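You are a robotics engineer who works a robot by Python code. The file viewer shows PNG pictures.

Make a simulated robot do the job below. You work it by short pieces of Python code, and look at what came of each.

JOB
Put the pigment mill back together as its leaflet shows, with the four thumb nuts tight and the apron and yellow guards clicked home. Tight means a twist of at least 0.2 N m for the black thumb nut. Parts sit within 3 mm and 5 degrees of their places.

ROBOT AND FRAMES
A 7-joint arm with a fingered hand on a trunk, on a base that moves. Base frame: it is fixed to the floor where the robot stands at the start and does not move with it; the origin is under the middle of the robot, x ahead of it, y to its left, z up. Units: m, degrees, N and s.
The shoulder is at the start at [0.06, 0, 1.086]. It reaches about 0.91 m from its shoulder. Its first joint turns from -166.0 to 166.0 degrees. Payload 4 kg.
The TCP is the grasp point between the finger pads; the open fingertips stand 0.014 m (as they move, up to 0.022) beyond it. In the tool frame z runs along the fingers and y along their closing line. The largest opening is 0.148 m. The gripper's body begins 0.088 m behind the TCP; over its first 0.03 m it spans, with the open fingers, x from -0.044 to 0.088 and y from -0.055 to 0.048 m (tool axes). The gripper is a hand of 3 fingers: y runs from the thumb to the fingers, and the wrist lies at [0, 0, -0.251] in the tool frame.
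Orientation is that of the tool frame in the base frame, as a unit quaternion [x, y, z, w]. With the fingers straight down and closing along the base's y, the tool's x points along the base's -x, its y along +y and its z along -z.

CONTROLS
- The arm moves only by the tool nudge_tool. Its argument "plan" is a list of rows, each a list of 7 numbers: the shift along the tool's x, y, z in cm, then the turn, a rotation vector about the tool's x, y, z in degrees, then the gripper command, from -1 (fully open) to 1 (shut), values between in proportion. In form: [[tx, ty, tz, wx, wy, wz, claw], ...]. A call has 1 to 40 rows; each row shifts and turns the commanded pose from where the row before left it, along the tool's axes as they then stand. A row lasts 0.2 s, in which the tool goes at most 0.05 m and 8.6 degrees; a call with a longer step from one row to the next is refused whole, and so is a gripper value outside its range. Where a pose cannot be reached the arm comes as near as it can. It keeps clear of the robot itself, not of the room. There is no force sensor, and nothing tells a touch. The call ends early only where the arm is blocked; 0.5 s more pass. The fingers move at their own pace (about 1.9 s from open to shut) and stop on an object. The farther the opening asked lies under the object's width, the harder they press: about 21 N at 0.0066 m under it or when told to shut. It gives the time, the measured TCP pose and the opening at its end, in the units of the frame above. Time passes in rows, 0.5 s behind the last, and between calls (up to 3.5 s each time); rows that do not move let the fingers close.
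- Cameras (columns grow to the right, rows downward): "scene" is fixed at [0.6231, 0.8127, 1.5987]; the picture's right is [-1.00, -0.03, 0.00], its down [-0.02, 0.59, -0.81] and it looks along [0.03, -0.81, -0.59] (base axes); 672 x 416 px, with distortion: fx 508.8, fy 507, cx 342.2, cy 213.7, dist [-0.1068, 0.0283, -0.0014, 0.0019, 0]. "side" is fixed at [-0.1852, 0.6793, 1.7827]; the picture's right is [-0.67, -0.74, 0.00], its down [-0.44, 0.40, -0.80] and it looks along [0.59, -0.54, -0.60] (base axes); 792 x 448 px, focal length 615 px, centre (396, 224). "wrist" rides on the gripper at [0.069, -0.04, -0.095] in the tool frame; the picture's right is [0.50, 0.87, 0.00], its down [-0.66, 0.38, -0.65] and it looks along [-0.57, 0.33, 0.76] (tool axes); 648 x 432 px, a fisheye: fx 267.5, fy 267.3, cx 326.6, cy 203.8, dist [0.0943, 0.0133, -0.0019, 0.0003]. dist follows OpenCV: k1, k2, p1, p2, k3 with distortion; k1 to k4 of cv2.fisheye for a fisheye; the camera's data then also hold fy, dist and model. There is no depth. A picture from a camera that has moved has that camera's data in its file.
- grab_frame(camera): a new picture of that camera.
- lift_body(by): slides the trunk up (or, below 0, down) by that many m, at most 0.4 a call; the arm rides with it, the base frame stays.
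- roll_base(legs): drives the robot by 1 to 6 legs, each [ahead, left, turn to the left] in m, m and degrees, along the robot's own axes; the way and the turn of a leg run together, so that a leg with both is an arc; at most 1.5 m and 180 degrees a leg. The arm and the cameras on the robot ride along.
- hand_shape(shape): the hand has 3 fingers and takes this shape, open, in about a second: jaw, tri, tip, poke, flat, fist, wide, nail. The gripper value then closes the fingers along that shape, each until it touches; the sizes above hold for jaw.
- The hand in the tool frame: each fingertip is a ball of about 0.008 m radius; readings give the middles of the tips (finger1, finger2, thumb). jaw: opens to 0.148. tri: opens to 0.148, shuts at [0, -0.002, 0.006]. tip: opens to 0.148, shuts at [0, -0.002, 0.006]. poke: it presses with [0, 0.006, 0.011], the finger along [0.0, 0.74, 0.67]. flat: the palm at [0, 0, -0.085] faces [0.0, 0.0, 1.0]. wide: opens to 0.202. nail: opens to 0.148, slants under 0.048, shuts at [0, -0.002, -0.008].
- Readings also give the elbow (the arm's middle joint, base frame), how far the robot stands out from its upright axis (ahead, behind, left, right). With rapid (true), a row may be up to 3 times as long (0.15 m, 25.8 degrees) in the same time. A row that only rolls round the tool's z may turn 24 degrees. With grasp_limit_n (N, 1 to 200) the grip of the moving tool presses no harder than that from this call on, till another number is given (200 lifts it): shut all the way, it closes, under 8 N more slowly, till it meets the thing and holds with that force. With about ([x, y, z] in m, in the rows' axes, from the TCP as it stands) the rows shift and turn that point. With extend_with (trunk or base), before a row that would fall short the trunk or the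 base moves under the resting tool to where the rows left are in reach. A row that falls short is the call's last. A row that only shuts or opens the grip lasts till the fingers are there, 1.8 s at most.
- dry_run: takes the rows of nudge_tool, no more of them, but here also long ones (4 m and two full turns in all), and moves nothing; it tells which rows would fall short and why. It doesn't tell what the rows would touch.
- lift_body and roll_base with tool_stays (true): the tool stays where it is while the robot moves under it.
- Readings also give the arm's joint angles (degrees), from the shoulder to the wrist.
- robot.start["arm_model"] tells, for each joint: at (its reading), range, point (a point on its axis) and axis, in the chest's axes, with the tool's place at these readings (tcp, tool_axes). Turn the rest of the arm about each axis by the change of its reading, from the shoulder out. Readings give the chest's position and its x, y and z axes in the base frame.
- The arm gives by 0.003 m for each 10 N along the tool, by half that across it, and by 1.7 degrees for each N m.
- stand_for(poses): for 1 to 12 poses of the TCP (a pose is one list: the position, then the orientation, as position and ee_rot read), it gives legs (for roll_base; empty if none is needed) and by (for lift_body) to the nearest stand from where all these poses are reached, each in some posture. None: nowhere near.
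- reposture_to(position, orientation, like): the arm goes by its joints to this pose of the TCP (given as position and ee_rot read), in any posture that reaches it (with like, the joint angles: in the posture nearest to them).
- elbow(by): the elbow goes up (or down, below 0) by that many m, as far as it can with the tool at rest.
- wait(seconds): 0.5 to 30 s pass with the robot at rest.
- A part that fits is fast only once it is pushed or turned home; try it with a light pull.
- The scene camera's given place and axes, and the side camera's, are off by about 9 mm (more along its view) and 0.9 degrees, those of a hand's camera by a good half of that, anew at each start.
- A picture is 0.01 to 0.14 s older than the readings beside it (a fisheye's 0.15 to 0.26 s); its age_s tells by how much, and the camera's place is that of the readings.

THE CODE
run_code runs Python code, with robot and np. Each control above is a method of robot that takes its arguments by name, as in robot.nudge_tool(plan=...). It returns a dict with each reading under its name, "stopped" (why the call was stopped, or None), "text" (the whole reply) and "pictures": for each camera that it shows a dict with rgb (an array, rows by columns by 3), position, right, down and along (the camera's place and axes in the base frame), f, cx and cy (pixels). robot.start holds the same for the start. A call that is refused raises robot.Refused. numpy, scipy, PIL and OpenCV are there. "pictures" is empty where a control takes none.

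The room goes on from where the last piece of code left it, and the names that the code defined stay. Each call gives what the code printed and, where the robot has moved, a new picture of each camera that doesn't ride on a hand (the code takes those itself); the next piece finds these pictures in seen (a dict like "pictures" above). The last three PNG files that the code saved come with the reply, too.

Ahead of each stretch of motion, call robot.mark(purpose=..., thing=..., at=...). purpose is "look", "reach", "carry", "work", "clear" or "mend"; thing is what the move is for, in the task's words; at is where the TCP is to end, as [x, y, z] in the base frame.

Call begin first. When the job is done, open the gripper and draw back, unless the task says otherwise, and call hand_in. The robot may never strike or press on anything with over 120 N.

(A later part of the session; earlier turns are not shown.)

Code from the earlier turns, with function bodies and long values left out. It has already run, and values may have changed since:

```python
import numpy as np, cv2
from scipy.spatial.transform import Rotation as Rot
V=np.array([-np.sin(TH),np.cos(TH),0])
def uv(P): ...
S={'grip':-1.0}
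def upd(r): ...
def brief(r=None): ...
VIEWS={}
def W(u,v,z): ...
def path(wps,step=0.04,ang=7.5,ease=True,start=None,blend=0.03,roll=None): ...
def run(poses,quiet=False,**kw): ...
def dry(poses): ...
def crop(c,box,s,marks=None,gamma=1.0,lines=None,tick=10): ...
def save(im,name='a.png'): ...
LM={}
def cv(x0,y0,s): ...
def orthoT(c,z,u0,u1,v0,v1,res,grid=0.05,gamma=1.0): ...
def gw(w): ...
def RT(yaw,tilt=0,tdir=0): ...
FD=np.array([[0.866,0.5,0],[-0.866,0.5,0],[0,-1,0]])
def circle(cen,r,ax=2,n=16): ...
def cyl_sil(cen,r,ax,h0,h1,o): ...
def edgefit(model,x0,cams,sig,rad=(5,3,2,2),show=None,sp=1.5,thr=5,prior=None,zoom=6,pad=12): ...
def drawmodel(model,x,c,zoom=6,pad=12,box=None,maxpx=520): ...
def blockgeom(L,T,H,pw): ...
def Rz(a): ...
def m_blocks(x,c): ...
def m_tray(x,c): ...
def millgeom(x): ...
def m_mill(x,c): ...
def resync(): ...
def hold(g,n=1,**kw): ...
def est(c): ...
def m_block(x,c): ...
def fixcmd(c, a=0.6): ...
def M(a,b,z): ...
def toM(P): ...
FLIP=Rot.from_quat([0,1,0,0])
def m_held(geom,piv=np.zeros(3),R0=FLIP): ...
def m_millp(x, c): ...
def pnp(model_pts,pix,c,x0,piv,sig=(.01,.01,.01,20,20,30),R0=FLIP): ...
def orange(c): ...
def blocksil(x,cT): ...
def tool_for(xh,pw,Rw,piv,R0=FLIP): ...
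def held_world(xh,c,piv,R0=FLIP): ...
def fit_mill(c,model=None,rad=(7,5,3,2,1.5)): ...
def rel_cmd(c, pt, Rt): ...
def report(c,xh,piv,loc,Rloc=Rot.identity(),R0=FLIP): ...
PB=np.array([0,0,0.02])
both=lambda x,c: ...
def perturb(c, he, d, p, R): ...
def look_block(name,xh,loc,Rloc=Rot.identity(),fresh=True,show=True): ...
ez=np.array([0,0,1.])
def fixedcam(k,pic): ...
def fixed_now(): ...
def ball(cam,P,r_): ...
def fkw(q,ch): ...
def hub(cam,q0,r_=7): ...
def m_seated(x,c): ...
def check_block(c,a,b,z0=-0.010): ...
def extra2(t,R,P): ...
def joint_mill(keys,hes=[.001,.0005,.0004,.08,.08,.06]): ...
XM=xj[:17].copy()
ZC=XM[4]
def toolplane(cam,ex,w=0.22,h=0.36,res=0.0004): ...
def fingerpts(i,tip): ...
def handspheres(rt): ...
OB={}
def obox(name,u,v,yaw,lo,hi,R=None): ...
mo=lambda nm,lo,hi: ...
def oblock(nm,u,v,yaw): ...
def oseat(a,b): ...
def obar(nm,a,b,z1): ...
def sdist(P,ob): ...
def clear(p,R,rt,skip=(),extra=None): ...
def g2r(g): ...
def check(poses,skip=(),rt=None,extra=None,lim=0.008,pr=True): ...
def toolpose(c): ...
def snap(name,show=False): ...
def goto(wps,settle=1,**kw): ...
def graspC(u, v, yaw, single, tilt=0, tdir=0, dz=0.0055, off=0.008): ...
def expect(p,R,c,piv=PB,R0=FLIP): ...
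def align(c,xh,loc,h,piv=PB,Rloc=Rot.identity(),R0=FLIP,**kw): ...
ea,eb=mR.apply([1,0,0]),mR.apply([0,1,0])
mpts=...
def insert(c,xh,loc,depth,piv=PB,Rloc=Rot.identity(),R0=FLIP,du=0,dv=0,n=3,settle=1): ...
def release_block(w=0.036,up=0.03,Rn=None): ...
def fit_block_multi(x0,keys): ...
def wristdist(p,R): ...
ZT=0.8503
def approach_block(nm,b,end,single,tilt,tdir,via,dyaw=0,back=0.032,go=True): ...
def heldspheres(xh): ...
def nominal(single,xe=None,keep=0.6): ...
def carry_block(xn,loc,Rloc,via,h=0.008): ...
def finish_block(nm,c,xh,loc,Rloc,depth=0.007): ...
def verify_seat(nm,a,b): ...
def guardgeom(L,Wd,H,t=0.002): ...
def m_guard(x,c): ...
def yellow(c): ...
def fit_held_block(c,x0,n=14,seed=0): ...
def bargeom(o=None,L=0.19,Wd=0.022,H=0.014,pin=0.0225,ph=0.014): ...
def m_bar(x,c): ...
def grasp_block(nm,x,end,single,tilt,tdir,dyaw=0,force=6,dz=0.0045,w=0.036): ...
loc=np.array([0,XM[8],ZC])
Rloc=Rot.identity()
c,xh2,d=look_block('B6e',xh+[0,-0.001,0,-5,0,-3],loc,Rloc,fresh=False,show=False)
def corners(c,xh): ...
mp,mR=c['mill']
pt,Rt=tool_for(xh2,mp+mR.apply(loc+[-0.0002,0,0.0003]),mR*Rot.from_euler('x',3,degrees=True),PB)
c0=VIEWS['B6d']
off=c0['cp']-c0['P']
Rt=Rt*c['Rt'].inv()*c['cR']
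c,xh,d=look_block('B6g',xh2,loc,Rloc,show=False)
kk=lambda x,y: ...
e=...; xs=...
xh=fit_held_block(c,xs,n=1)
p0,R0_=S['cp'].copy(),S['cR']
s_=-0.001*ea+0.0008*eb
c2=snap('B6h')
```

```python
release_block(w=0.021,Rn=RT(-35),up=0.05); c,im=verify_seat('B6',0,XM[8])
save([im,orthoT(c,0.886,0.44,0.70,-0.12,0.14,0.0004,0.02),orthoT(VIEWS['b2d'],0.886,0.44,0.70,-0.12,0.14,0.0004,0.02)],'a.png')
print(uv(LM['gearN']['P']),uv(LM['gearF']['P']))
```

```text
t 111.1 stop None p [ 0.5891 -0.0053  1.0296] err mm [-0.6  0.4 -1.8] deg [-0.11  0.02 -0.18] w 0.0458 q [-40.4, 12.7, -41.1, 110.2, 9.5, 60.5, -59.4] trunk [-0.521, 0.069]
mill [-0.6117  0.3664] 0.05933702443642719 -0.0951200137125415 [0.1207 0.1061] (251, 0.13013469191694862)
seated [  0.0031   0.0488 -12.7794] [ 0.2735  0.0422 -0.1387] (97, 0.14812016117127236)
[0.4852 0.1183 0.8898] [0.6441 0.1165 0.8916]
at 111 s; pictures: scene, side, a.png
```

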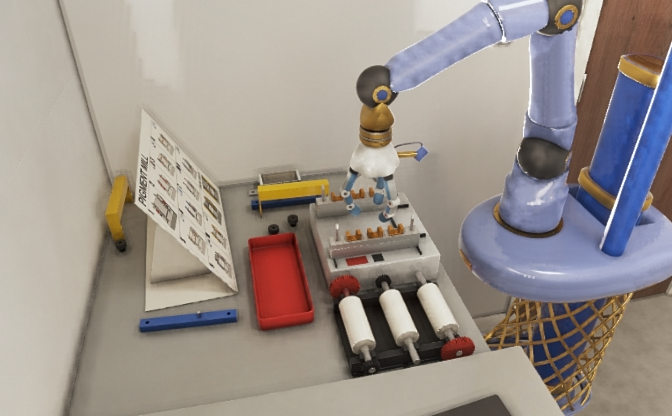

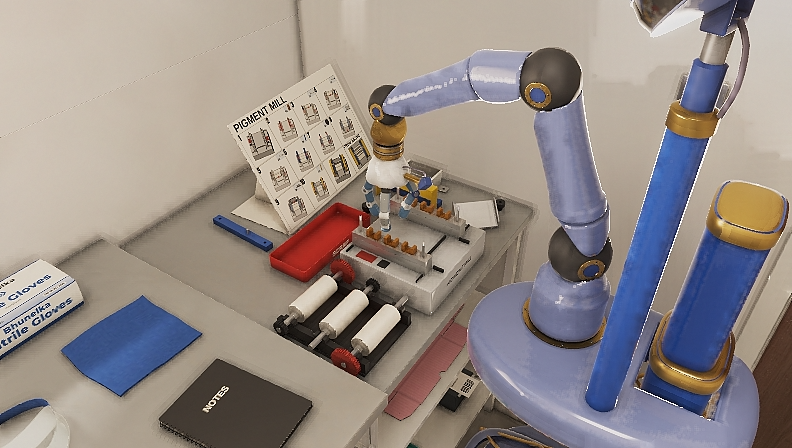

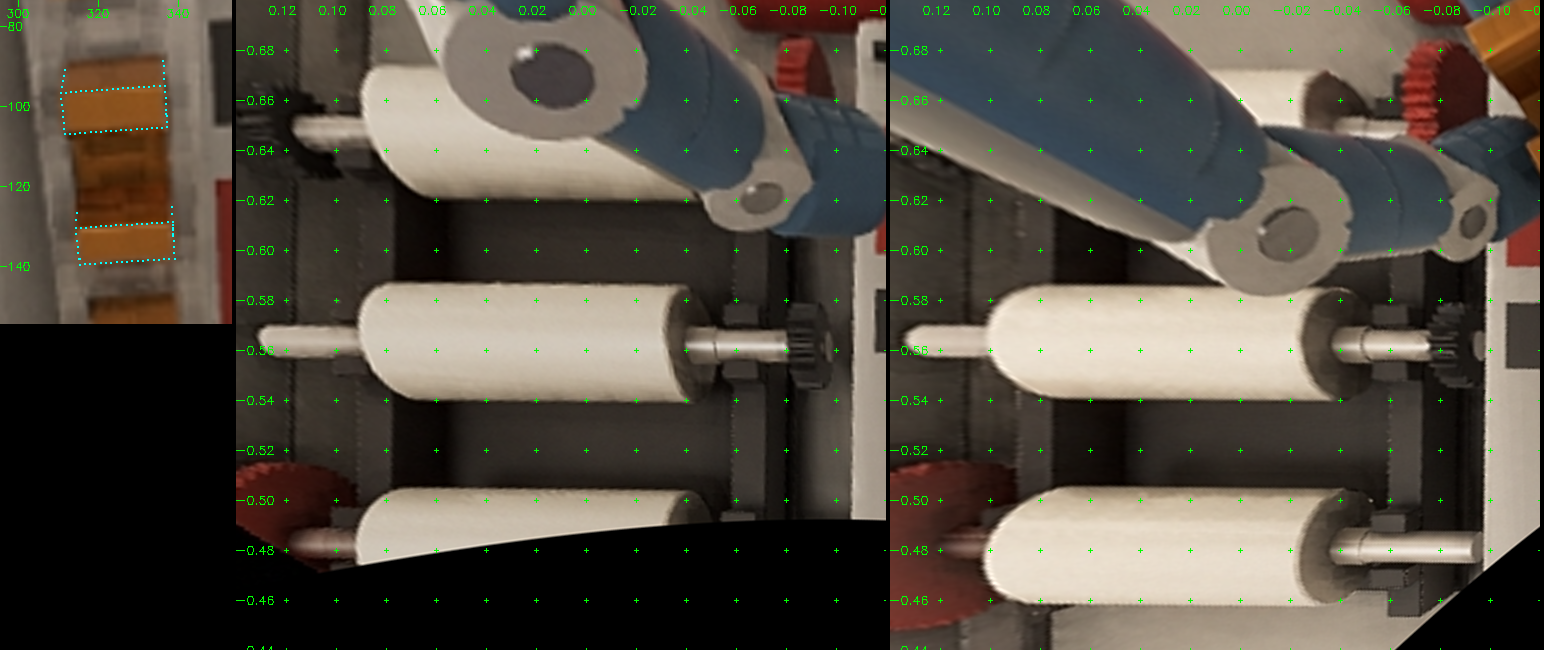

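```python
RD=[0.022,0.055,0.0072,0.066,0.006,0.105]   # body radius, half length, collar radius, collar end, shaft radius, shaft end
def rollergeom(o,D=None,gears=(0,0)):
    R_,hl,rc,lc,rs,ls=RD if D is None else D; z=np.zeros(3); ey=np.array([0,1.,0])
    E=cyl_sil(z,R_,1,-hl+0.002,hl-0.002,o)+circle(ey*hl,R_,1,24)+circle(-ey*hl,R_,1,24); Bx=[(z,R_,1,-hl,hl),(z,rc,1,-lc,lc),(z,rs,1,-ls,ls)]
    for s,g in zip((-1,1),gears):
        E+=cyl_sil(z,rc,1,*sorted((s*(hl+0.001),s*(lc-0.001))),o)+cyl_sil(z,rs,1,*sorted((s*(lc+0.001),s*(0.092 if g else ls-0.001))),o)
        if g: Bx.append((z,g,1,*sorted((s*0.094,s*0.104))))
    return E,Bx
GE=[(0,0.032),(0.017,0),(0.032,0.017)]   # cradle order near..far: (gear radius at -v end, at +v end)
def m_rolls(x,c):
    out=[]
    for i in c['rl']:
        u,v,z,yaw=x[6+4*i:10+4*i]; p=W(u,v,z); R=Rz(yaw); out.append((*rollergeom(R.inv().apply(c['position']-p),x[:6],GE[i]),p,R))
    return out
for k,rl in {'b2d':[0,1],'B6f':[0,1,2],'b2b':[2],'b2a':[2],'B6d':[1,2],'b2k':[0,1]}.items(): VIEWS[k]['rl']=rl
x0=RD+[0.482,0.014,0.89,0,0.563,0.014,0.89,0,0.644,0.012,0.89,0]
xr,sd=edgefit(m_rolls,x0,[VIEWS[k] for k in ['b2d','B6f','b2b','b2a','B6d']],[.001,.002,.001,0,.0005,0]+[.003,.003,.003,1]*3,rad=(7,5,4,3,2,1.5),sp=2); print(xr,edgefit.q)
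save([drawmodel(m_rolls,xr,VIEWS['b2d'],3.5,10,maxpx=700),drawmodel(m_rolls,xr,VIEWS['B6d'],3.5,10,maxpx=750)],'a.png')
```

```text
[ 0.022   0.055   0.0069  0.066   0.0059  0.105   0.4826  0.014   0.8873 -0.455   0.5624  0.0103  0.8906 -0.5436  0.6446  0.008   0.8898 -0.416 ] (1218, 0.25666535657461864)
at 111 s; pictures: a.png
```

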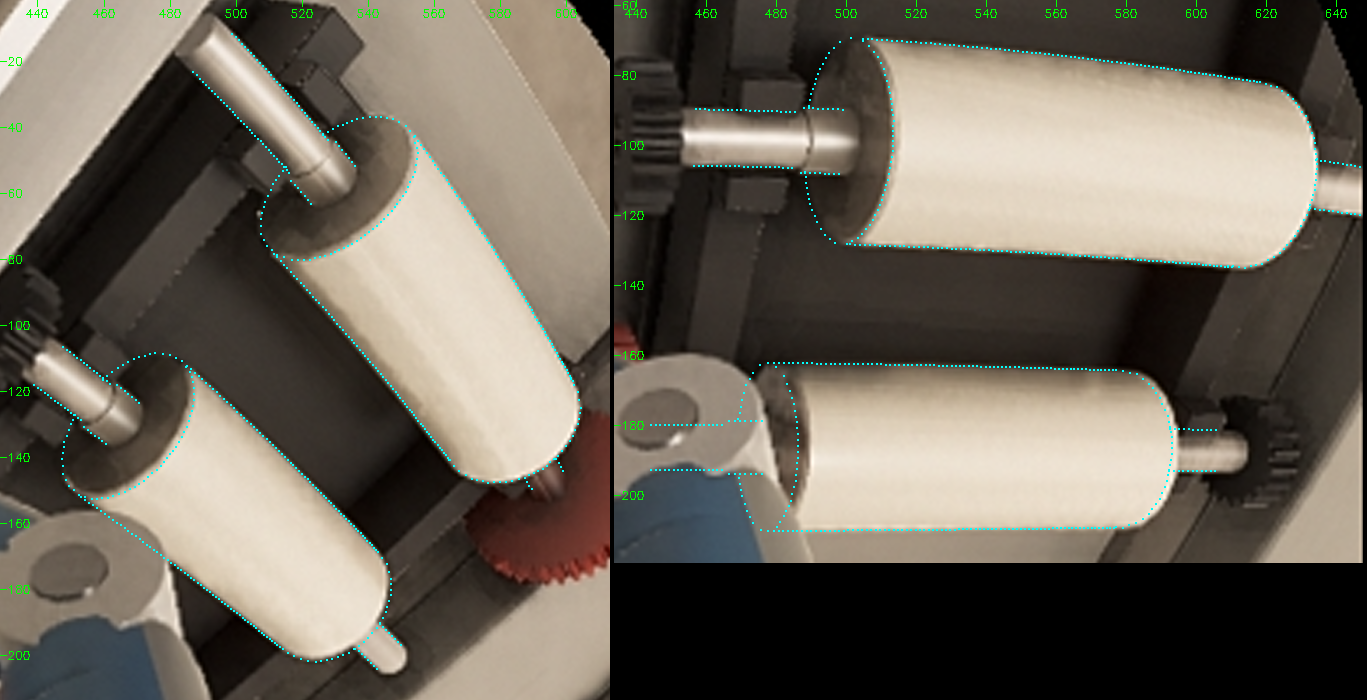

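```python
OB.pop('rollers')
def oroll(nm,u,v,z,yaw=-0.5):
    for k,(a,b) in enumerate([(0.022,0.009),(0.0165,0.0165),(0.009,0.022)]): obox(nm+'_%d'%k,u,v,yaw,(-a,-0.055,z-b),(a,0.055,z+b))
def rm(nm):
    for k in [k for k in OB if k.startswith(nm)]: OB.pop(k)
RP=[np.array([0.4826,0.012,0.890,-0.5]),np.array([0.5624,0.0103,0.890,-0.5]),np.array([0.6446,0.009,0.890,-0.5])]
for i in range(3): oroll('roll%d'%i,*RP[i])
obox('cradle',0.563,0.011,0,(-0.105,-0.075,ZT),(0.105,0.075,0.857))
def m_roll1(g):
    def f(x,c):
        p=W(*x[:3]); R=Rz(x[3]); return [(*rollergeom(R.inv().apply(c['position']-p),None,g),p,R)]
    return f
def graspR(x,tilt=0,below=0.003,off=0.011):
    R=RT(x[3]-90,tilt,x[3]); return W(*x[:3])-R.apply([0,-off,0.0052-below]),R
pg,Rg=graspR(RP[0]); pre=pg+0.05*ez
ps=path([(W(0.52,-0.08,1.02),RT(-65),gw(0.065)),(pre+0.02*ez,Rg,gw(0.08)),(pre,Rg,gw(0.08))])
check(ps+[(pg,Rg,gw(0.08))]); dry(ps+[(pg,Rg,0)])
robot.mark(purpose='reach',thing='rear roller',at=list(pg)); run(ps+[ps[-1]]*2); c=snap('R0a'); fixcmd(c); print(c['tips'])
x,sd=edgefit(m_roll1(GE[0]),RP[0],[c],[.003,.003,.002,1],rad=(7,5,3,2,1.5),sp=2); print(x,edgefit.q); save(drawmodel(m_roll1(GE[0]),x,c,1.6,box=(0,0,648,330),maxpx=1100),'a.png')
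```

```text
clearance mm {'roll0_0': (4.0, 9)}
dry: every row is in reach
fingertips at the last pose, as now bent (base frame): [[0.481, 0.174, 0.885], [0.494, 0.122, 0.885], [0.442, 0.136, 0.885]]
t 113.4 stop None p [0.4729 0.1447 0.9406] err mm [ 0.7  0.5 -1.6] deg [-0.18  0.14 -0.15] w 0.0793 q [-65.7, 19.5, -37.9, 120.4, 16.6, 45.4, 18.2] trunk [-0.521, 0.069]
[[ 0.0417  0.024   0.007 ]
 [-0.0408  0.0235  0.0061]
 [-0.0001 -0.0481  0.0061]]
[ 0.4843  0.0113  0.891  -0.5849] (259, 0.12089121894978297)
at 113 s; pictures: scene, side, a.png
```

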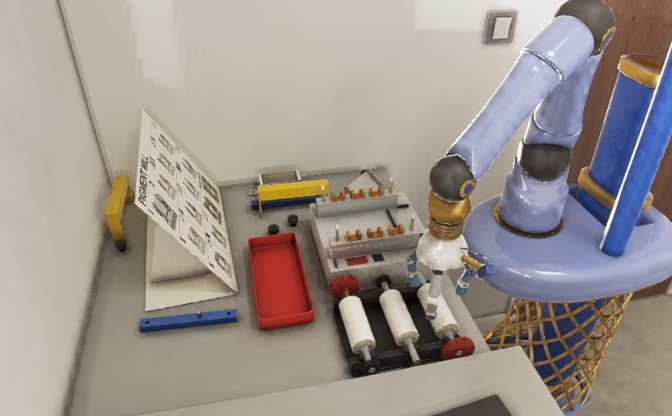

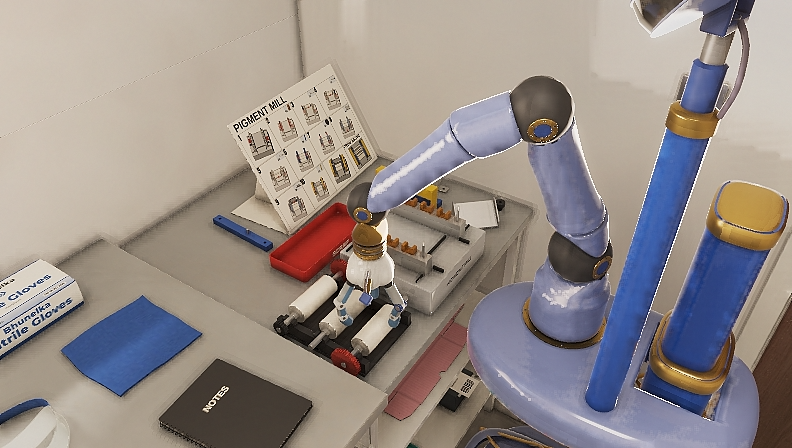

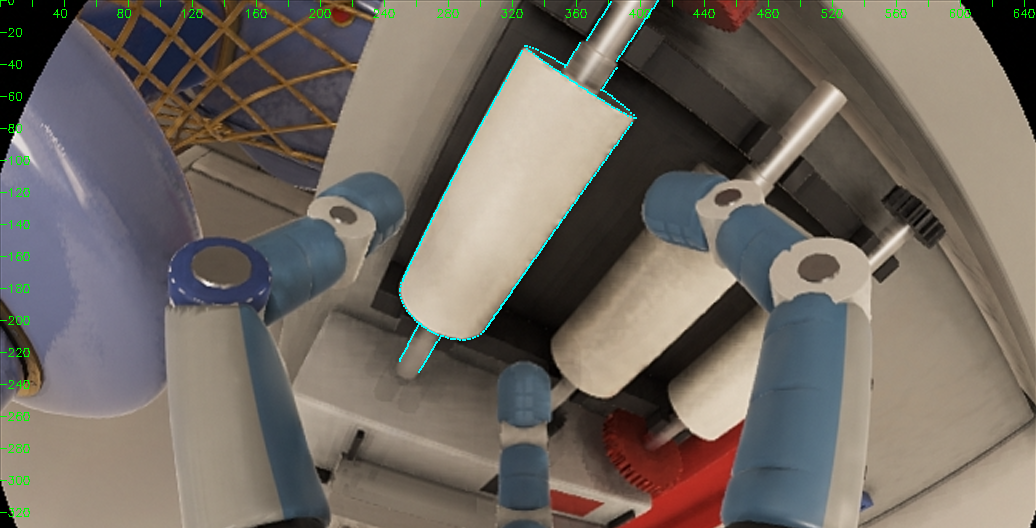

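```python
xg_=x+[0,0.005,0,0]; pg,Rg=graspR(xg_)
goto([(pg,Rg,gw(0.08))],step=0.02,settle=0,quiet=True); hold(1,1,grasp_limit_n=20)
c=snap('R0b'); print(c['tips']*1000); rm('roll0')
Z3=np.zeros(3); RR0=Rot.from_euler('z',-90,degrees=True)*FLIP
xe=expect(W(*x[:3]),Rz(x[3]),c,Z3,RR0); print(xe)
def m_hr(g): return m_held(lambda o:rollergeom(o,None,g),Z3,RR0)
def fit_held_roller(c,xh,g):
    c.pop('hm',None); xh,sd=edgefit(m_hr(g),xh,[c],[.004,.004,.004,0,3,3],rad=(9,6,4,3,2,1.5),sp=2); print('held',xh[:3]*1000,xh[3:],edgefit.q); return xh
xh=fit_held_roller(c,xe,GE[0])
robot.mark(purpose='carry',thing='rear roller',at=list(M(0.055,0.005,0.97)))
goto([(S['cp']+0.04*ez,S['cR'],1)],step=0.02,settle=1)
c=snap('R0c'); print(c['tips']*1000); xh=fit_held_roller(c,xh,GE[0]); save(drawmodel(m_hr(GE[0]),xh,c,1.6,box=(0,0,648,330),maxpx=1100),'a.png')
```

```text
t 116.2 stop None p [0.4727 0.1484 0.8934] err mm [-0.  -0.4  0.2] deg [-0.09  0.07  0.1 ] w 0.0527 q [-61.4, 25.8, -33.3, 121.9, 22.5, 38.4, 13.5] trunk [-0.521, 0.069]
[[ 28.1  16.4   7.1]
 [-26.2  16.1   6.7]
 [ -0.3 -40.    6.1]]
[-0.0039 -0.0111  0.0016 -0.0621  0.1103  0.0224]
held [ -4.8534 -11.1885   1.086 ] [-0.0621 -0.1375  0.1616] (283, 0.16392159753937274)
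t 117.7 stop None p [0.4727 0.1479 0.9327] err mm [-0.  -0.9 -0.5] deg [-0.09  0.07  0.1 ] w 0.0409 q [-65.9, 21.0, -38.2, 120.3, 18.3, 44.5, 16.9] trunk [-0.521, 0.069]
[[  8.7   4.8   5.7]
 [-19.   10.6   6. ]
 [  0.  -39.6   5.7]]
held [ -2.6526 -13.324   -6.6161] [-0.0621  4.0339  0.0318] (101, 0.17745857723685277)
at 118 s; pictures: scene, side, a.png
```

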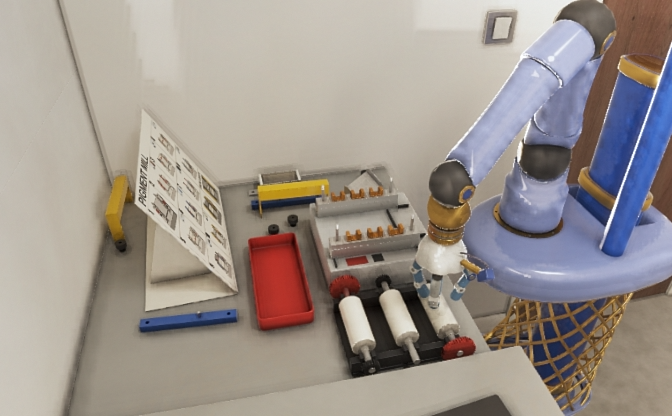

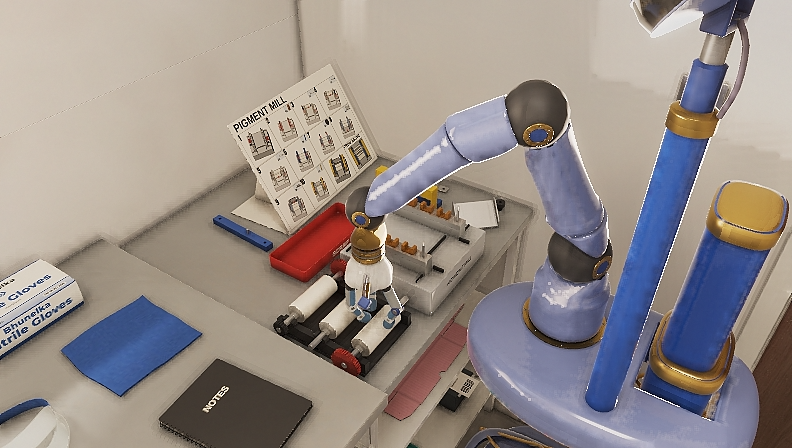

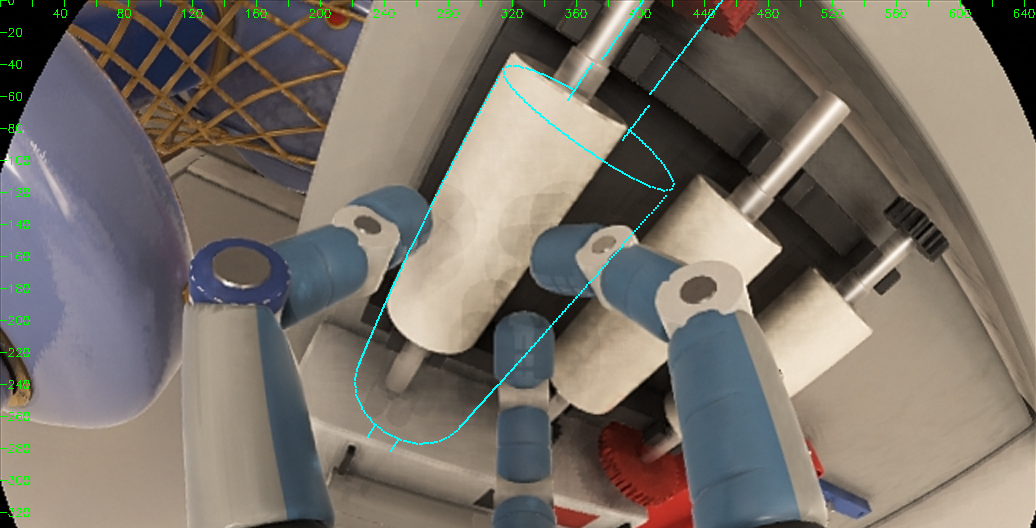

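```python
x2,sd=edgefit(m_roll1(GE[0]),x,[c],[.003,.003,.002,1],rad=(5,3,2,1.5),sp=2); print(x2,edgefit.q)
pg,Rg=graspR(xg_,below=0.010,off=0.0105)
robot.mark(purpose='mend',thing='rear roller',at=list(pg))
hold(gw(0.08),1,quiet=True); goto([(pg,Rg,gw(0.08))],step=0.02,settle=0,quiet=True)
def tips(): return np.round(np.array(S['r']['fingertips'])*1000,1).tolist()
print(tips()); hold(1,1,grasp_limit_n=200); print(tips())
for i in range(2):
    upd(robot.wait(seconds=0.5)); print(S['r']['t'],S['r']['width'],tips())
c=snap('R0d'); xe=expect(W(*x[:3]),Rz(x[3]),c,Z3,RR0); xh=fit_held_roller(c,xe,GE[0]); save(drawmodel(m_hr(GE[0]),xh,c,1.6,box=(0,0,648,330),maxpx=1100),'a.png')
```

```text
[ 0.4829  0.0116  0.8913 -0.5874] (237, 0.1284363632150741)
[[42.4, 22.4, 6.6], [-42.1, 24.0, 5.8], [0.1, -47.1, 6.1]]
t 122.2 stop None p [0.4716 0.149  0.8837] err mm [-0.6  0.3 -2.5] deg [-0.09  0.07  0.1 ] w 0.0478 q [-61.7, 26.9, -33.4, 122.2, 24.1, 37.4, 12.3] trunk [-0.521, 0.069]
[[24.4, 15.6, 7.4], [-24.5, 16.1, 6.9], [-0.1, -38.0, 6.5]]
122.7 0.0425 [[20.0, 13.1, 6.5], [-19.9, 12.8, 7.5], [0.2, -38.7, 6.3]]
123.2 0.0374 [[16.8, 12.5, 8.5], [-16.5, 11.6, 8.0], [0.2, -38.7, 6.3]]
held [ -5.1078 -12.455   -6.3293] [-0.0063 -0.2027  0.1917] (283, 0.20359566455269365)
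at 123 s; pictures: scene, side, a.png
```

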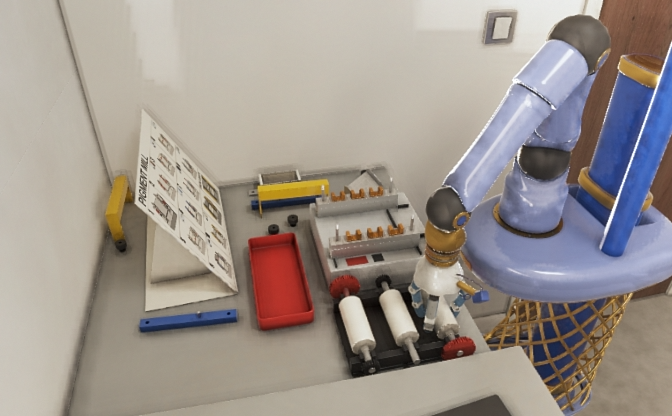

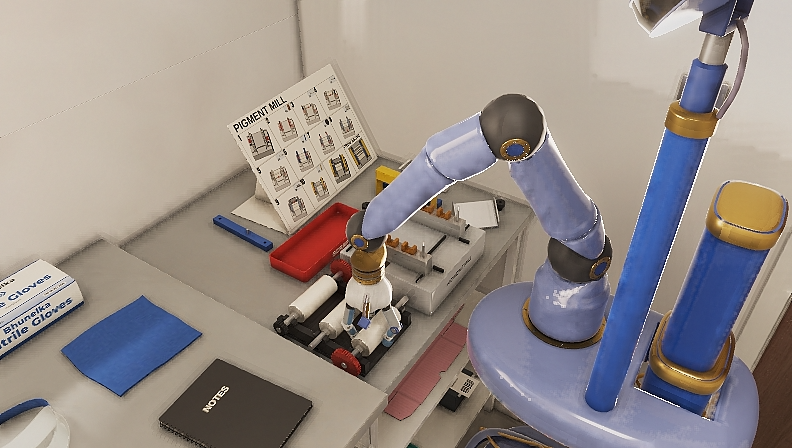

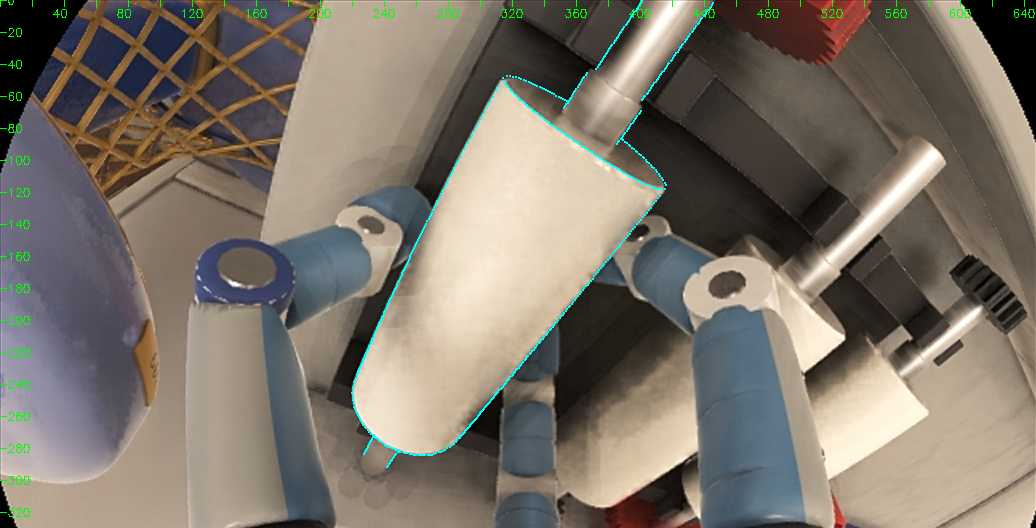

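```python
robot.mark(purpose='carry',thing='rear roller',at=list(M(0.055,0.005,0.96)))
goto([(S['cp']+0.025*ez,S['cR'],1)],step=0.0125,settle=2)
c=snap('R0e'); print(tips()); xh=fit_held_roller(c,xh,GE[0]); save(drawmodel(m_hr(GE[0]),xh,c,1.6,box=(0,0,648,330),maxpx=1100),'a.png')
```

```text
t 124.9 stop None p [0.4747 0.1492 0.9101] err mm [ 2.5  0.5 -1.1] deg [ 0.2 -0.3  0.1] w 0.0305 q [-63.7, 23.5, -35.8, 121.3, 20.5, 40.7, 15.1] trunk [-0.521, 0.069]
[[5.0, 10.1, 7.4], [-6.1, 9.9, 6.8], [0.2, -38.7, 6.3]]
held [ -5.5822 -12.4259  -3.9475] [-0.0063 -0.426   0.1554] (109, 0.27793426971516094)
at 125 s; pictures: scene, side, a.png
```

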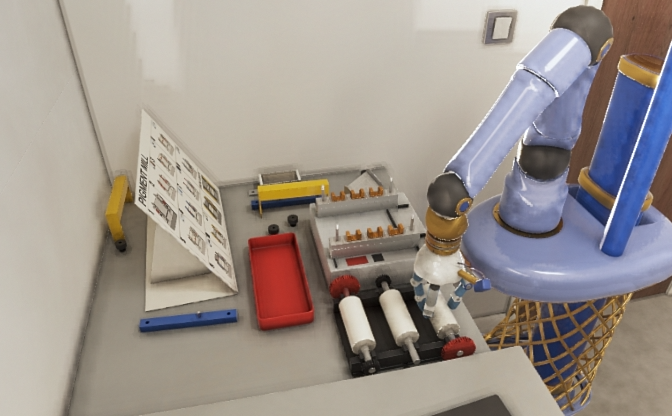

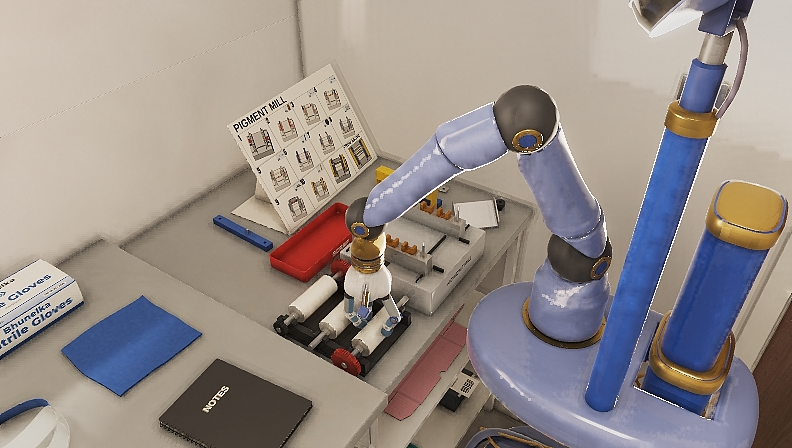

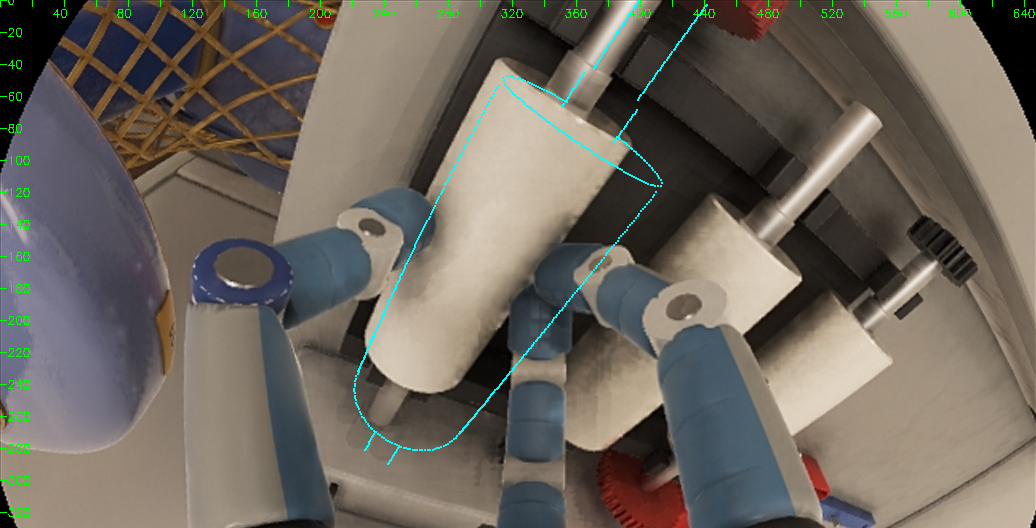

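```python
robot.mark(purpose='mend',thing='rear roller',at=list(pg))
hold(gw(0.08),1,quiet=True)
pg,Rg=graspR(np.array([0.4833,0.0165,0.891,-0.585]),below=0.009,off=0.0095)
goto([(pg,Rg,gw(0.08))],step=0.015,settle=0,quiet=True); print(tips())
hold(gw(0.048),1,grasp_limit_n=200); print(tips())
upd(robot.wait(seconds=0.6)); print(S['r']['t'],S['r']['width'],tips())
c=snap('R0f'); xe=expect(W(*x[:3]),Rz(x[3]),c,Z3,RR0); xh=fit_held_roller(c,xe,GE[0])
robot.mark(purpose='carry',thing='rear roller',at=list(M(0.055,0.005,0.96)))
goto([(S['cp']+0.007*ez,S['cR'],S['grip'])],step=0.004,settle=2)
c=snap('R0g'); print(tips()); xh=fit_held_roller(c,xh,GE[0]); print(held_world(xh,c,Z3,RR0)[0]); save(drawmodel(m_hr(GE[0]),xh,c,1.6,box=(100,0,560,330),maxpx=1100),'a.png')
```

```text
[[41.7, 23.6, 6.6], [-42.3, 24.8, 6.1], [-0.2, -47.3, 6.8]]
t 128.1 stop None p [0.4698 0.1475 0.8847] err mm [-0.4 -0.8 -2.5] deg [-0.16 -0.02  0.1 ] w 0.0492 q [-61.6, 26.6, -33.0, 122.6, 23.6, 37.2, 12.8] trunk [-0.521, 0.069]
[[20.1, 16.1, 3.0], [-20.4, 16.3, 3.1], [0.3, -33.4, 7.0]]
128.7 0.0465 [[18.7, 17.2, 4.4], [-18.3, 17.1, 3.5], [0.3, -33.4, 7.0]]
held [-4.9616 -9.4393 -6.4372] [ 0.0838 -0.1618  0.2137] (284, 0.17625883265188524)
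t 130.2 stop None p [0.4707 0.1491 0.8916] err mm [ 0.5  0.8 -2.6] deg [-0.14 -0.18  0.1 ] w 0.0498 q [-62.3, 25.7, -33.7, 122.4, 22.6, 38.1, 13.7] trunk [-0.521, 0.069]
[[25.7, 17.5, 6.1], [-26.1, 18.5, 5.2], [0.3, -35.2, 6.4]]
held [-4.6833 -9.0695 -2.2893] [ 0.0838 -1.8971 -0.0735] (285, 0.14982576902676514)
[0.4627 0.1413 0.894 ]
at 130 s; pictures: scene, side, a.png
```

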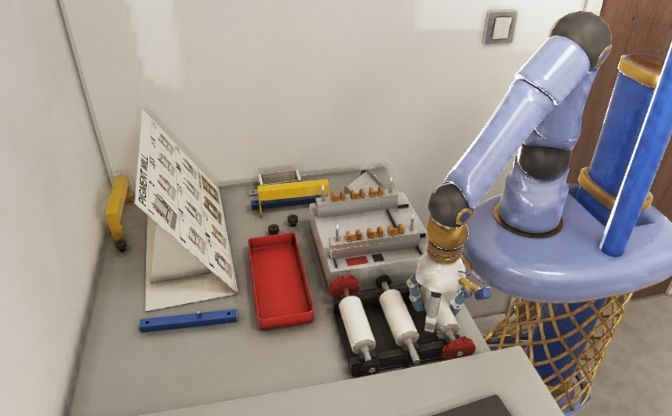

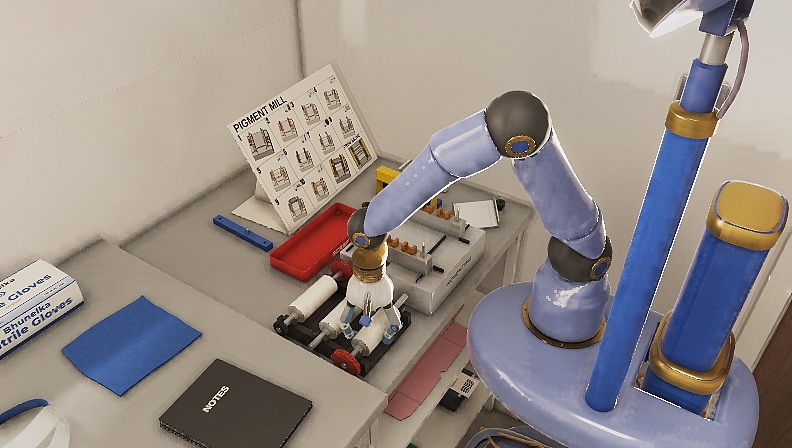

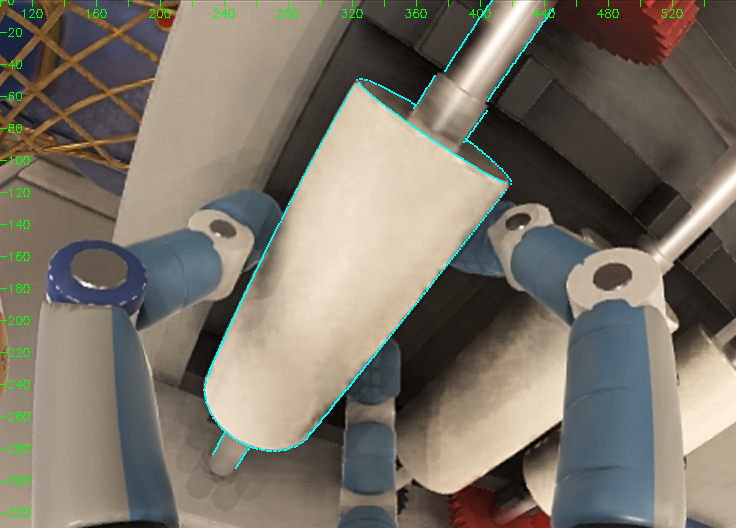

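```python
goto([(S['cp']+0.007*ez,S['cR'],S['grip'])],step=0.004,settle=2)
c=snap('R0h'); print(tips()); xh=fit_held_roller(c,xh,GE[0]); print(held_world(xh,c,Z3,RR0)[0])
upd(robot.wait(seconds=1.0)); brief()
c=snap('R0i'); print(tips()); xh=fit_held_roller(c,xh,GE[0]); print(held_world(xh,c,Z3,RR0)[0]); save(drawmodel(m_hr(GE[0]),xh,c,1.4,box=(100,0,560,330),maxpx=1100),'a.png')
```

```text
t 131.7 stop None p [0.4714 0.1483 0.9001] err mm [ 1.2 -0.  -1.1] deg [-0.14 -0.18  0.1 ] w 0.0498 q [-62.9, 24.5, -34.5, 122.0, 21.4, 39.4, 14.7] trunk [-0.521, 0.069]
[[24.2, 18.3, 5.6], [-24.2, 17.4, 4.3], [0.3, -35.2, 6.4]]
held [-3.769  -9.307  -1.9891] [ 0.0838 -7.6321 -0.6367] (276, 0.14906174619787393)
[0.4627 0.142  0.9026]
t 132.7 stop None p [0.4715 0.1483 0.9001] err mm [ 1.3 -0.  -1.1] deg [-0.14 -0.18  0.1 ] w 0.0503 q [-62.9, 24.5, -34.5, 122.0, 21.4, 39.4, 14.6] trunk [-0.521, 0.069]
[[24.2, 18.3, 5.6], [-24.2, 17.4, 4.3], [-0.1, -35.7, 6.7]]
held [-3.7961 -9.3469 -1.9898] [ 0.0838 -7.63   -0.6557] (276, 0.13674527254418067)
[0.4627 0.1419 0.9026]
at 133 s; pictures: scene, side, a.png
```

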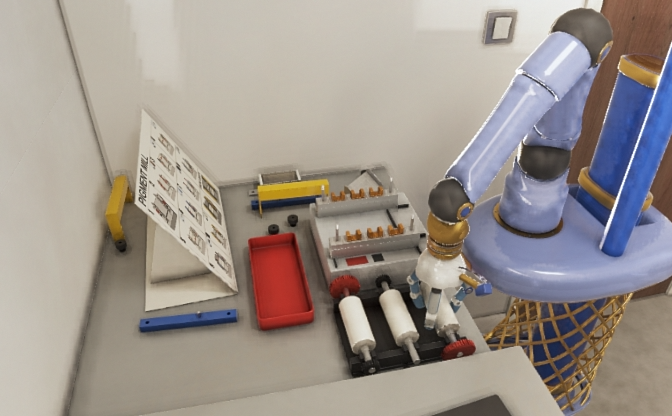

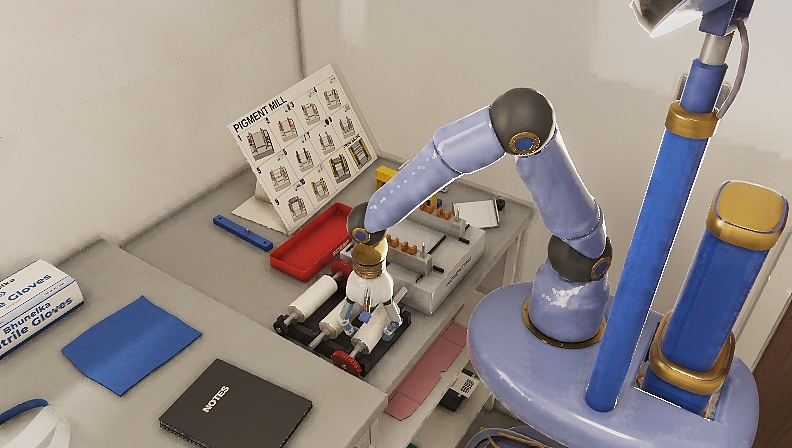

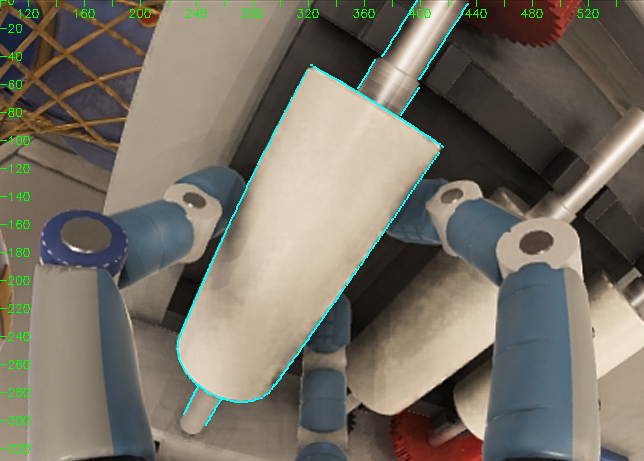

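```python
for k in ['R0a','R0b','R0c','R0d','R0e','R0f','R0g','R0h','R0i']: print(k,np.round(uv(VIEWS[k]['P']-VIEWS[k]['cp'])*1000,1),end=' ')
robot.mark(purpose='mend',thing='rear roller',at=list(pg+0.014*V))
goto([(S['cp']-0.0135*ez,S['cR'],S['grip'])],step=0.007,settle=0,quiet=True)
hold(gw(0.076),1,quiet=True)
pg,Rg=graspR(np.array([0.4833,0.0113+0.019,0.891,-0.585]),below=0.011,off=0.0095)
goto([(pg,Rg,gw(0.076))],step=0.015,settle=0,quiet=True)
hold(gw(0.045),1,quiet=True); print(tips())
c=snap('R0j'); xe=expect(W(*x[:3]),Rz(x[3]),c,Z3,RR0); xh=fit_held_roller(c,xe,GE[0])
robot.mark(purpose='carry',thing='rear roller',at=list(M(0.055,0.02,0.96)))
goto([(S['cp']+0.018*ez,S['cR'],S['grip'])],step=0.005,settle=2)
c=snap('R0k'); print(tips(),uv(c['P']-c['cp'])*1000); xh=fit_held_roller(c,xh,GE[0]); print(held_world(xh,c,Z3,RR0)[0]); save(drawmodel(m_hr(GE[0]),xh,c,1.4,box=(100,0,560,330),maxpx=1100),'a.png')
```

```text
R0a [ 0.1  0.3 -1.6] R0b [ 0.1 -1.  -0.6] R0c [-0.3 -1.  -0.4] R0d [ 0.5  0.4 -1.4] R0e [ 2.5 -0.9 -0.4] R0f [-0.5 -0.4 -2. ] R0g [-0.  -0.2 -2.5] R0h [ 0.3 -0.4 -0.6] R0i [ 0.4 -0.4 -0.5] [[13.5, 14.7, 2.6], [-15.2, 15.3, 2.0], [0.6, -33.3, 6.2]]
held [-19.4138  -9.3487  -7.079 ] [-0.0257 -0.3207  0.1862] (275, 0.1886771782965755)
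t 138.2 stop None p [0.4664 0.1619 0.9032] err mm [-0.1  0.3  0. ] deg [-0.07 -0.09  0.1 ] w 0.047 q [-65.0, 25.6, -35.3, 120.4, 22.5, 40.5, 15.5] trunk [-0.521, 0.069]
[[22.1, 15.7, 5.6], [-23.9, 18.6, 4.8], [-0.2, -35.6, 6.9]] [-0.1386 -0.4319 -0.7171]
held [-18.4076 -10.0028  -7.6953] [-0.0257  2.2856  0.4368] (217, 0.2842745652743679)
[0.4616 0.1408 0.9102]
at 138 s; pictures: scene, side, a.png
```

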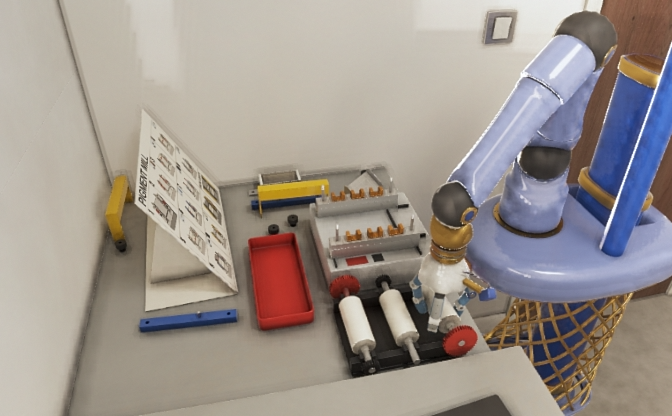

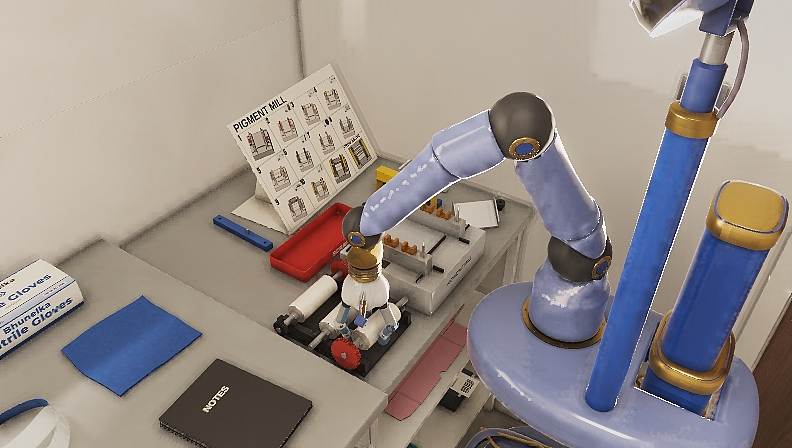

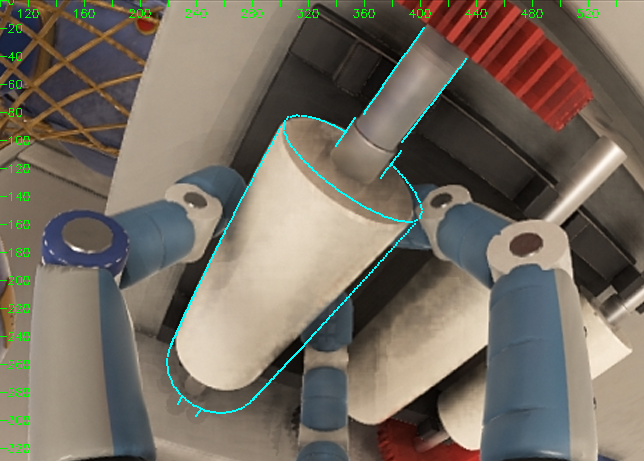

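```python
robot.mark(purpose='mend',thing='rear roller',at=list(S['cp']-0.018*ez))
goto([(S['cp']-0.018*ez,S['cR'],S['grip'])],step=0.007,settle=0,quiet=True)
hold(gw(0.076),1,quiet=True); hold(gw(0.076),1)
c=snap('R0l'); x,sd=edgefit(m_roll1(GE[0]),[0.4833,0.0113,0.891,-0.585],[c],[.003,.003,.002,1],rad=(7,5,3,2,1.5),sp=2); print(x,edgefit.q); fixcmd(c)
def graspRC(x,side,single,pinch=0.018,h3=0.0155,below=0.004,roll=0,d=0.029):
    """side=+1: third finger on the +v end. Returns tool pose and the three radii"""
    Rw=Rz(x[3])*Rot.from_euler('y',-roll,degrees=True)      # roll>0 leans the hand toward the robot
    hw=np.sqrt(d*d-below*below); mid=np.array([0,side*pinch,-below]); T3=np.array([0,side*(0.055+0.0068),h3])
    e3=(T3-mid)/np.linalg.norm(T3-mid); el=np.array([1.,0,0]); zt=np.cross(el,e3); zt*=-np.sign(zt[2])
    rp=hw/0.866; ctr=mid+e3*rp*0.5; r3=np.linalg.norm(T3-ctr)
    A_=np.array([e3,np.cross(zt,e3),zt]).T; B_=np.array([FD[single]/np.linalg.norm(FD[single]),np.cross([0,0,1],FD[single])/np.linalg.norm(FD[single]),[0,0,1]]).T
    R=Rw*Rot.from_matrix(A_@B_.T); rr=np.full(3,rp); rr[single]=r3
    return W(*x[:3])+Rw.apply(ctr)-R.apply([0,0,0.0055]),R,rr
def ogear(nm,u,v,z,r_): obox(nm+'_ga',u,v,-0.5,(-r_,-0.005,z-0.5*r_),(r_,0.005,z+0.5*r_)); obox(nm+'_gb',u,v,-0.5,(-0.5*r_,-0.005,z-r_),(0.5*r_,0.005,z+r_)); obox(nm+'_gc',u,v,-0.5,(-0.75*r_,-0.005,z-.75*r_),(0.75*r_,0.005,z+.75*r_))
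oroll('roll0',*x); ogear('roll0',x[0],x[1]+0.099,x[2],0.032)
pg,Rg,rr=graspRC(x,1,0); print(uv(pg),rr,np.degrees(np.arccos(-Rg.apply([0,0,1])[2])))
ps=path([(S['cp']+0.036*ez,S['cR'],gw(0.076)),(pg+0.036*ez,Rg,gw(0.068)),(pg,Rg,gw(0.068))],step=0.02,blend=0.015)
for i,p_ in enumerate(ps): print(i,end=' '); check([p_],lim=0.004)
dry(ps)
```

```text
t 140.9 stop None p [0.4667 0.1606 0.8851] err mm [ 0.2 -1.  -0.1] deg [0.07 0.09 0.01] w 0.0759 q [-63.3, 27.6, -33.5, 121.0, 24.5, 38.1, 13.9] trunk [-0.521, 0.069]
[ 0.4828  0.0113  0.8908 -0.6855] (299, 0.1608842840853112)
[0.4832 0.0422 0.8985] [0.0314 0.0332 0.0332] 23.998890354377533
0 clearance mm {'roll0_0': (1.7, 0)}
1 clearance mm {}
2 clearance mm {}
3 clearance mm {}
4 clearance mm {}
5 clearance mm {}
6 clearance mm {}
7 clearance mm {}
8 clearance mm {'roll1_0': (3.5, 0)}
9 clearance mm {'roll1_0': (-1.7, 0), 'roll1_1': (2.2, 0)}
dry: every row is in reach
fingertips at the last pose, as now bent (base frame): [[0.444, 0.212, 0.911], [0.497, 0.163, 0.883], [0.42, 0.142, 0.883]]
at 141 s; pictures: scene, side
```

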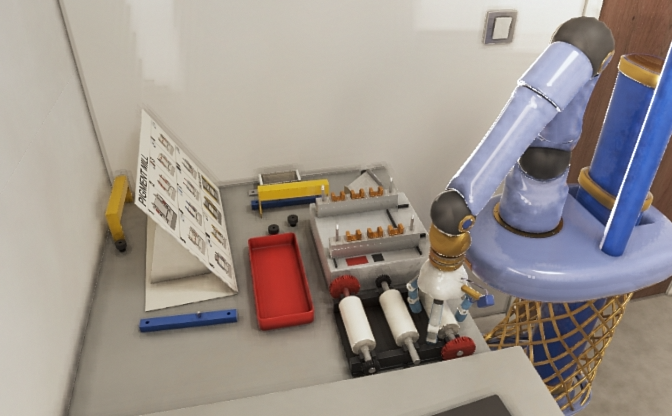

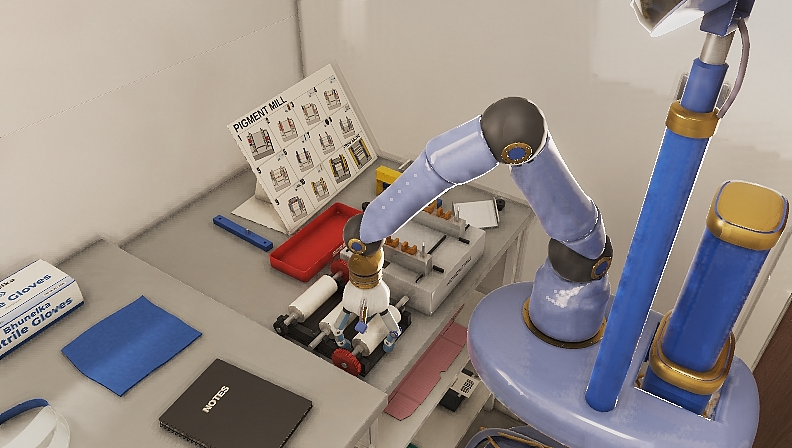

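```python
_sd=sdist
def sdist(P,ob):
    if len(ob)==4: return _sd(P,ob)
    p,R,r_,hl,_=ob; L=R.inv().apply(P-p); d=np.stack([np.hypot(L[:,0],L[:,2])-r_,np.abs(L[:,1])-hl],1); return np.linalg.norm(np.maximum(d,0),axis=1)+np.minimum(d.max(1),0)
def oroll(nm,u,v,z,yaw=-0.5,g=(0,0)):
    rm(nm); p=W(u,v,z); R=Rz(yaw); OB[nm]=(p,R,0.022,0.055,0); OB[nm+'_s']=(p,R,0.0065,0.105,0)
    for s,r_ in zip((-1,1),g):
        if r_: OB[nm+'_g%d'%s]=(p+R.apply([0,s*0.099,0]),R,r_,0.005,0)
RP[0]=x.copy(); RP[1]=np.array([0.5632,0.0103,0.8908,-0.55]); RP[2]=np.array([0.6442,0.0095,0.8908,-0.55])
for i in range(3): oroll('roll%d'%i,*RP[i],g=GE[i])
pg,Rg,rr=graspRC(x,1,0,roll=8)
ps=path([(S['cp']+0.034*ez,S['cR'],gw(0.076)),(pg+0.034*ez,Rg,gw(0.066)),(pg,Rg,gw(0.066))],step=0.02,blend=0.015)
m_=check(ps[1:],lim=0.006)
ps2,Rs2,_=graspRC(np.array([*uv(M(0.045,0,0))[:2],ZC+0.006,XM[2]]),1,0,roll=8); check([(ps2,Rs2,gw(0.05)),(ps2,Rs2,gw(0.066))])
if m_>0.0005:
    robot.mark(purpose='reach',thing='rear roller',at=list(pg))
    run(ps,quiet=True); hold(1,1,grasp_limit_n=200,quiet=True); print(tips()); hold(1,2,quiet=True); print(S['r']['width'],tips())
    c=snap('R0m'); xe=expect(W(*x[:3]),Rz(x[3]),c,Z3,RR0); print(xe); save(crop(c,(100,0,560,330),1.5,tick=20),'a.png')
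```

```text
clearance mm {'roll0': (3.4, 7), 'roll0_s': (4.2, 8), 'roll1': (5.3, 8)}
clearance mm {'seat11': (0.6, 0)}
[[27.9, 15.1, 6.0], [-25.8, 15.2, 5.1], [0.3, -30.2, 5.0]]
0.046 [[27.9, 15.1, 6.0], [-25.8, 15.2, 5.1], [0.3, -30.2, 5.0]]
[ -0.0269  -0.0158  -0.0065  13.863  -21.6446  31.3216]
at 146 s; pictures: scene, side, a.png
```

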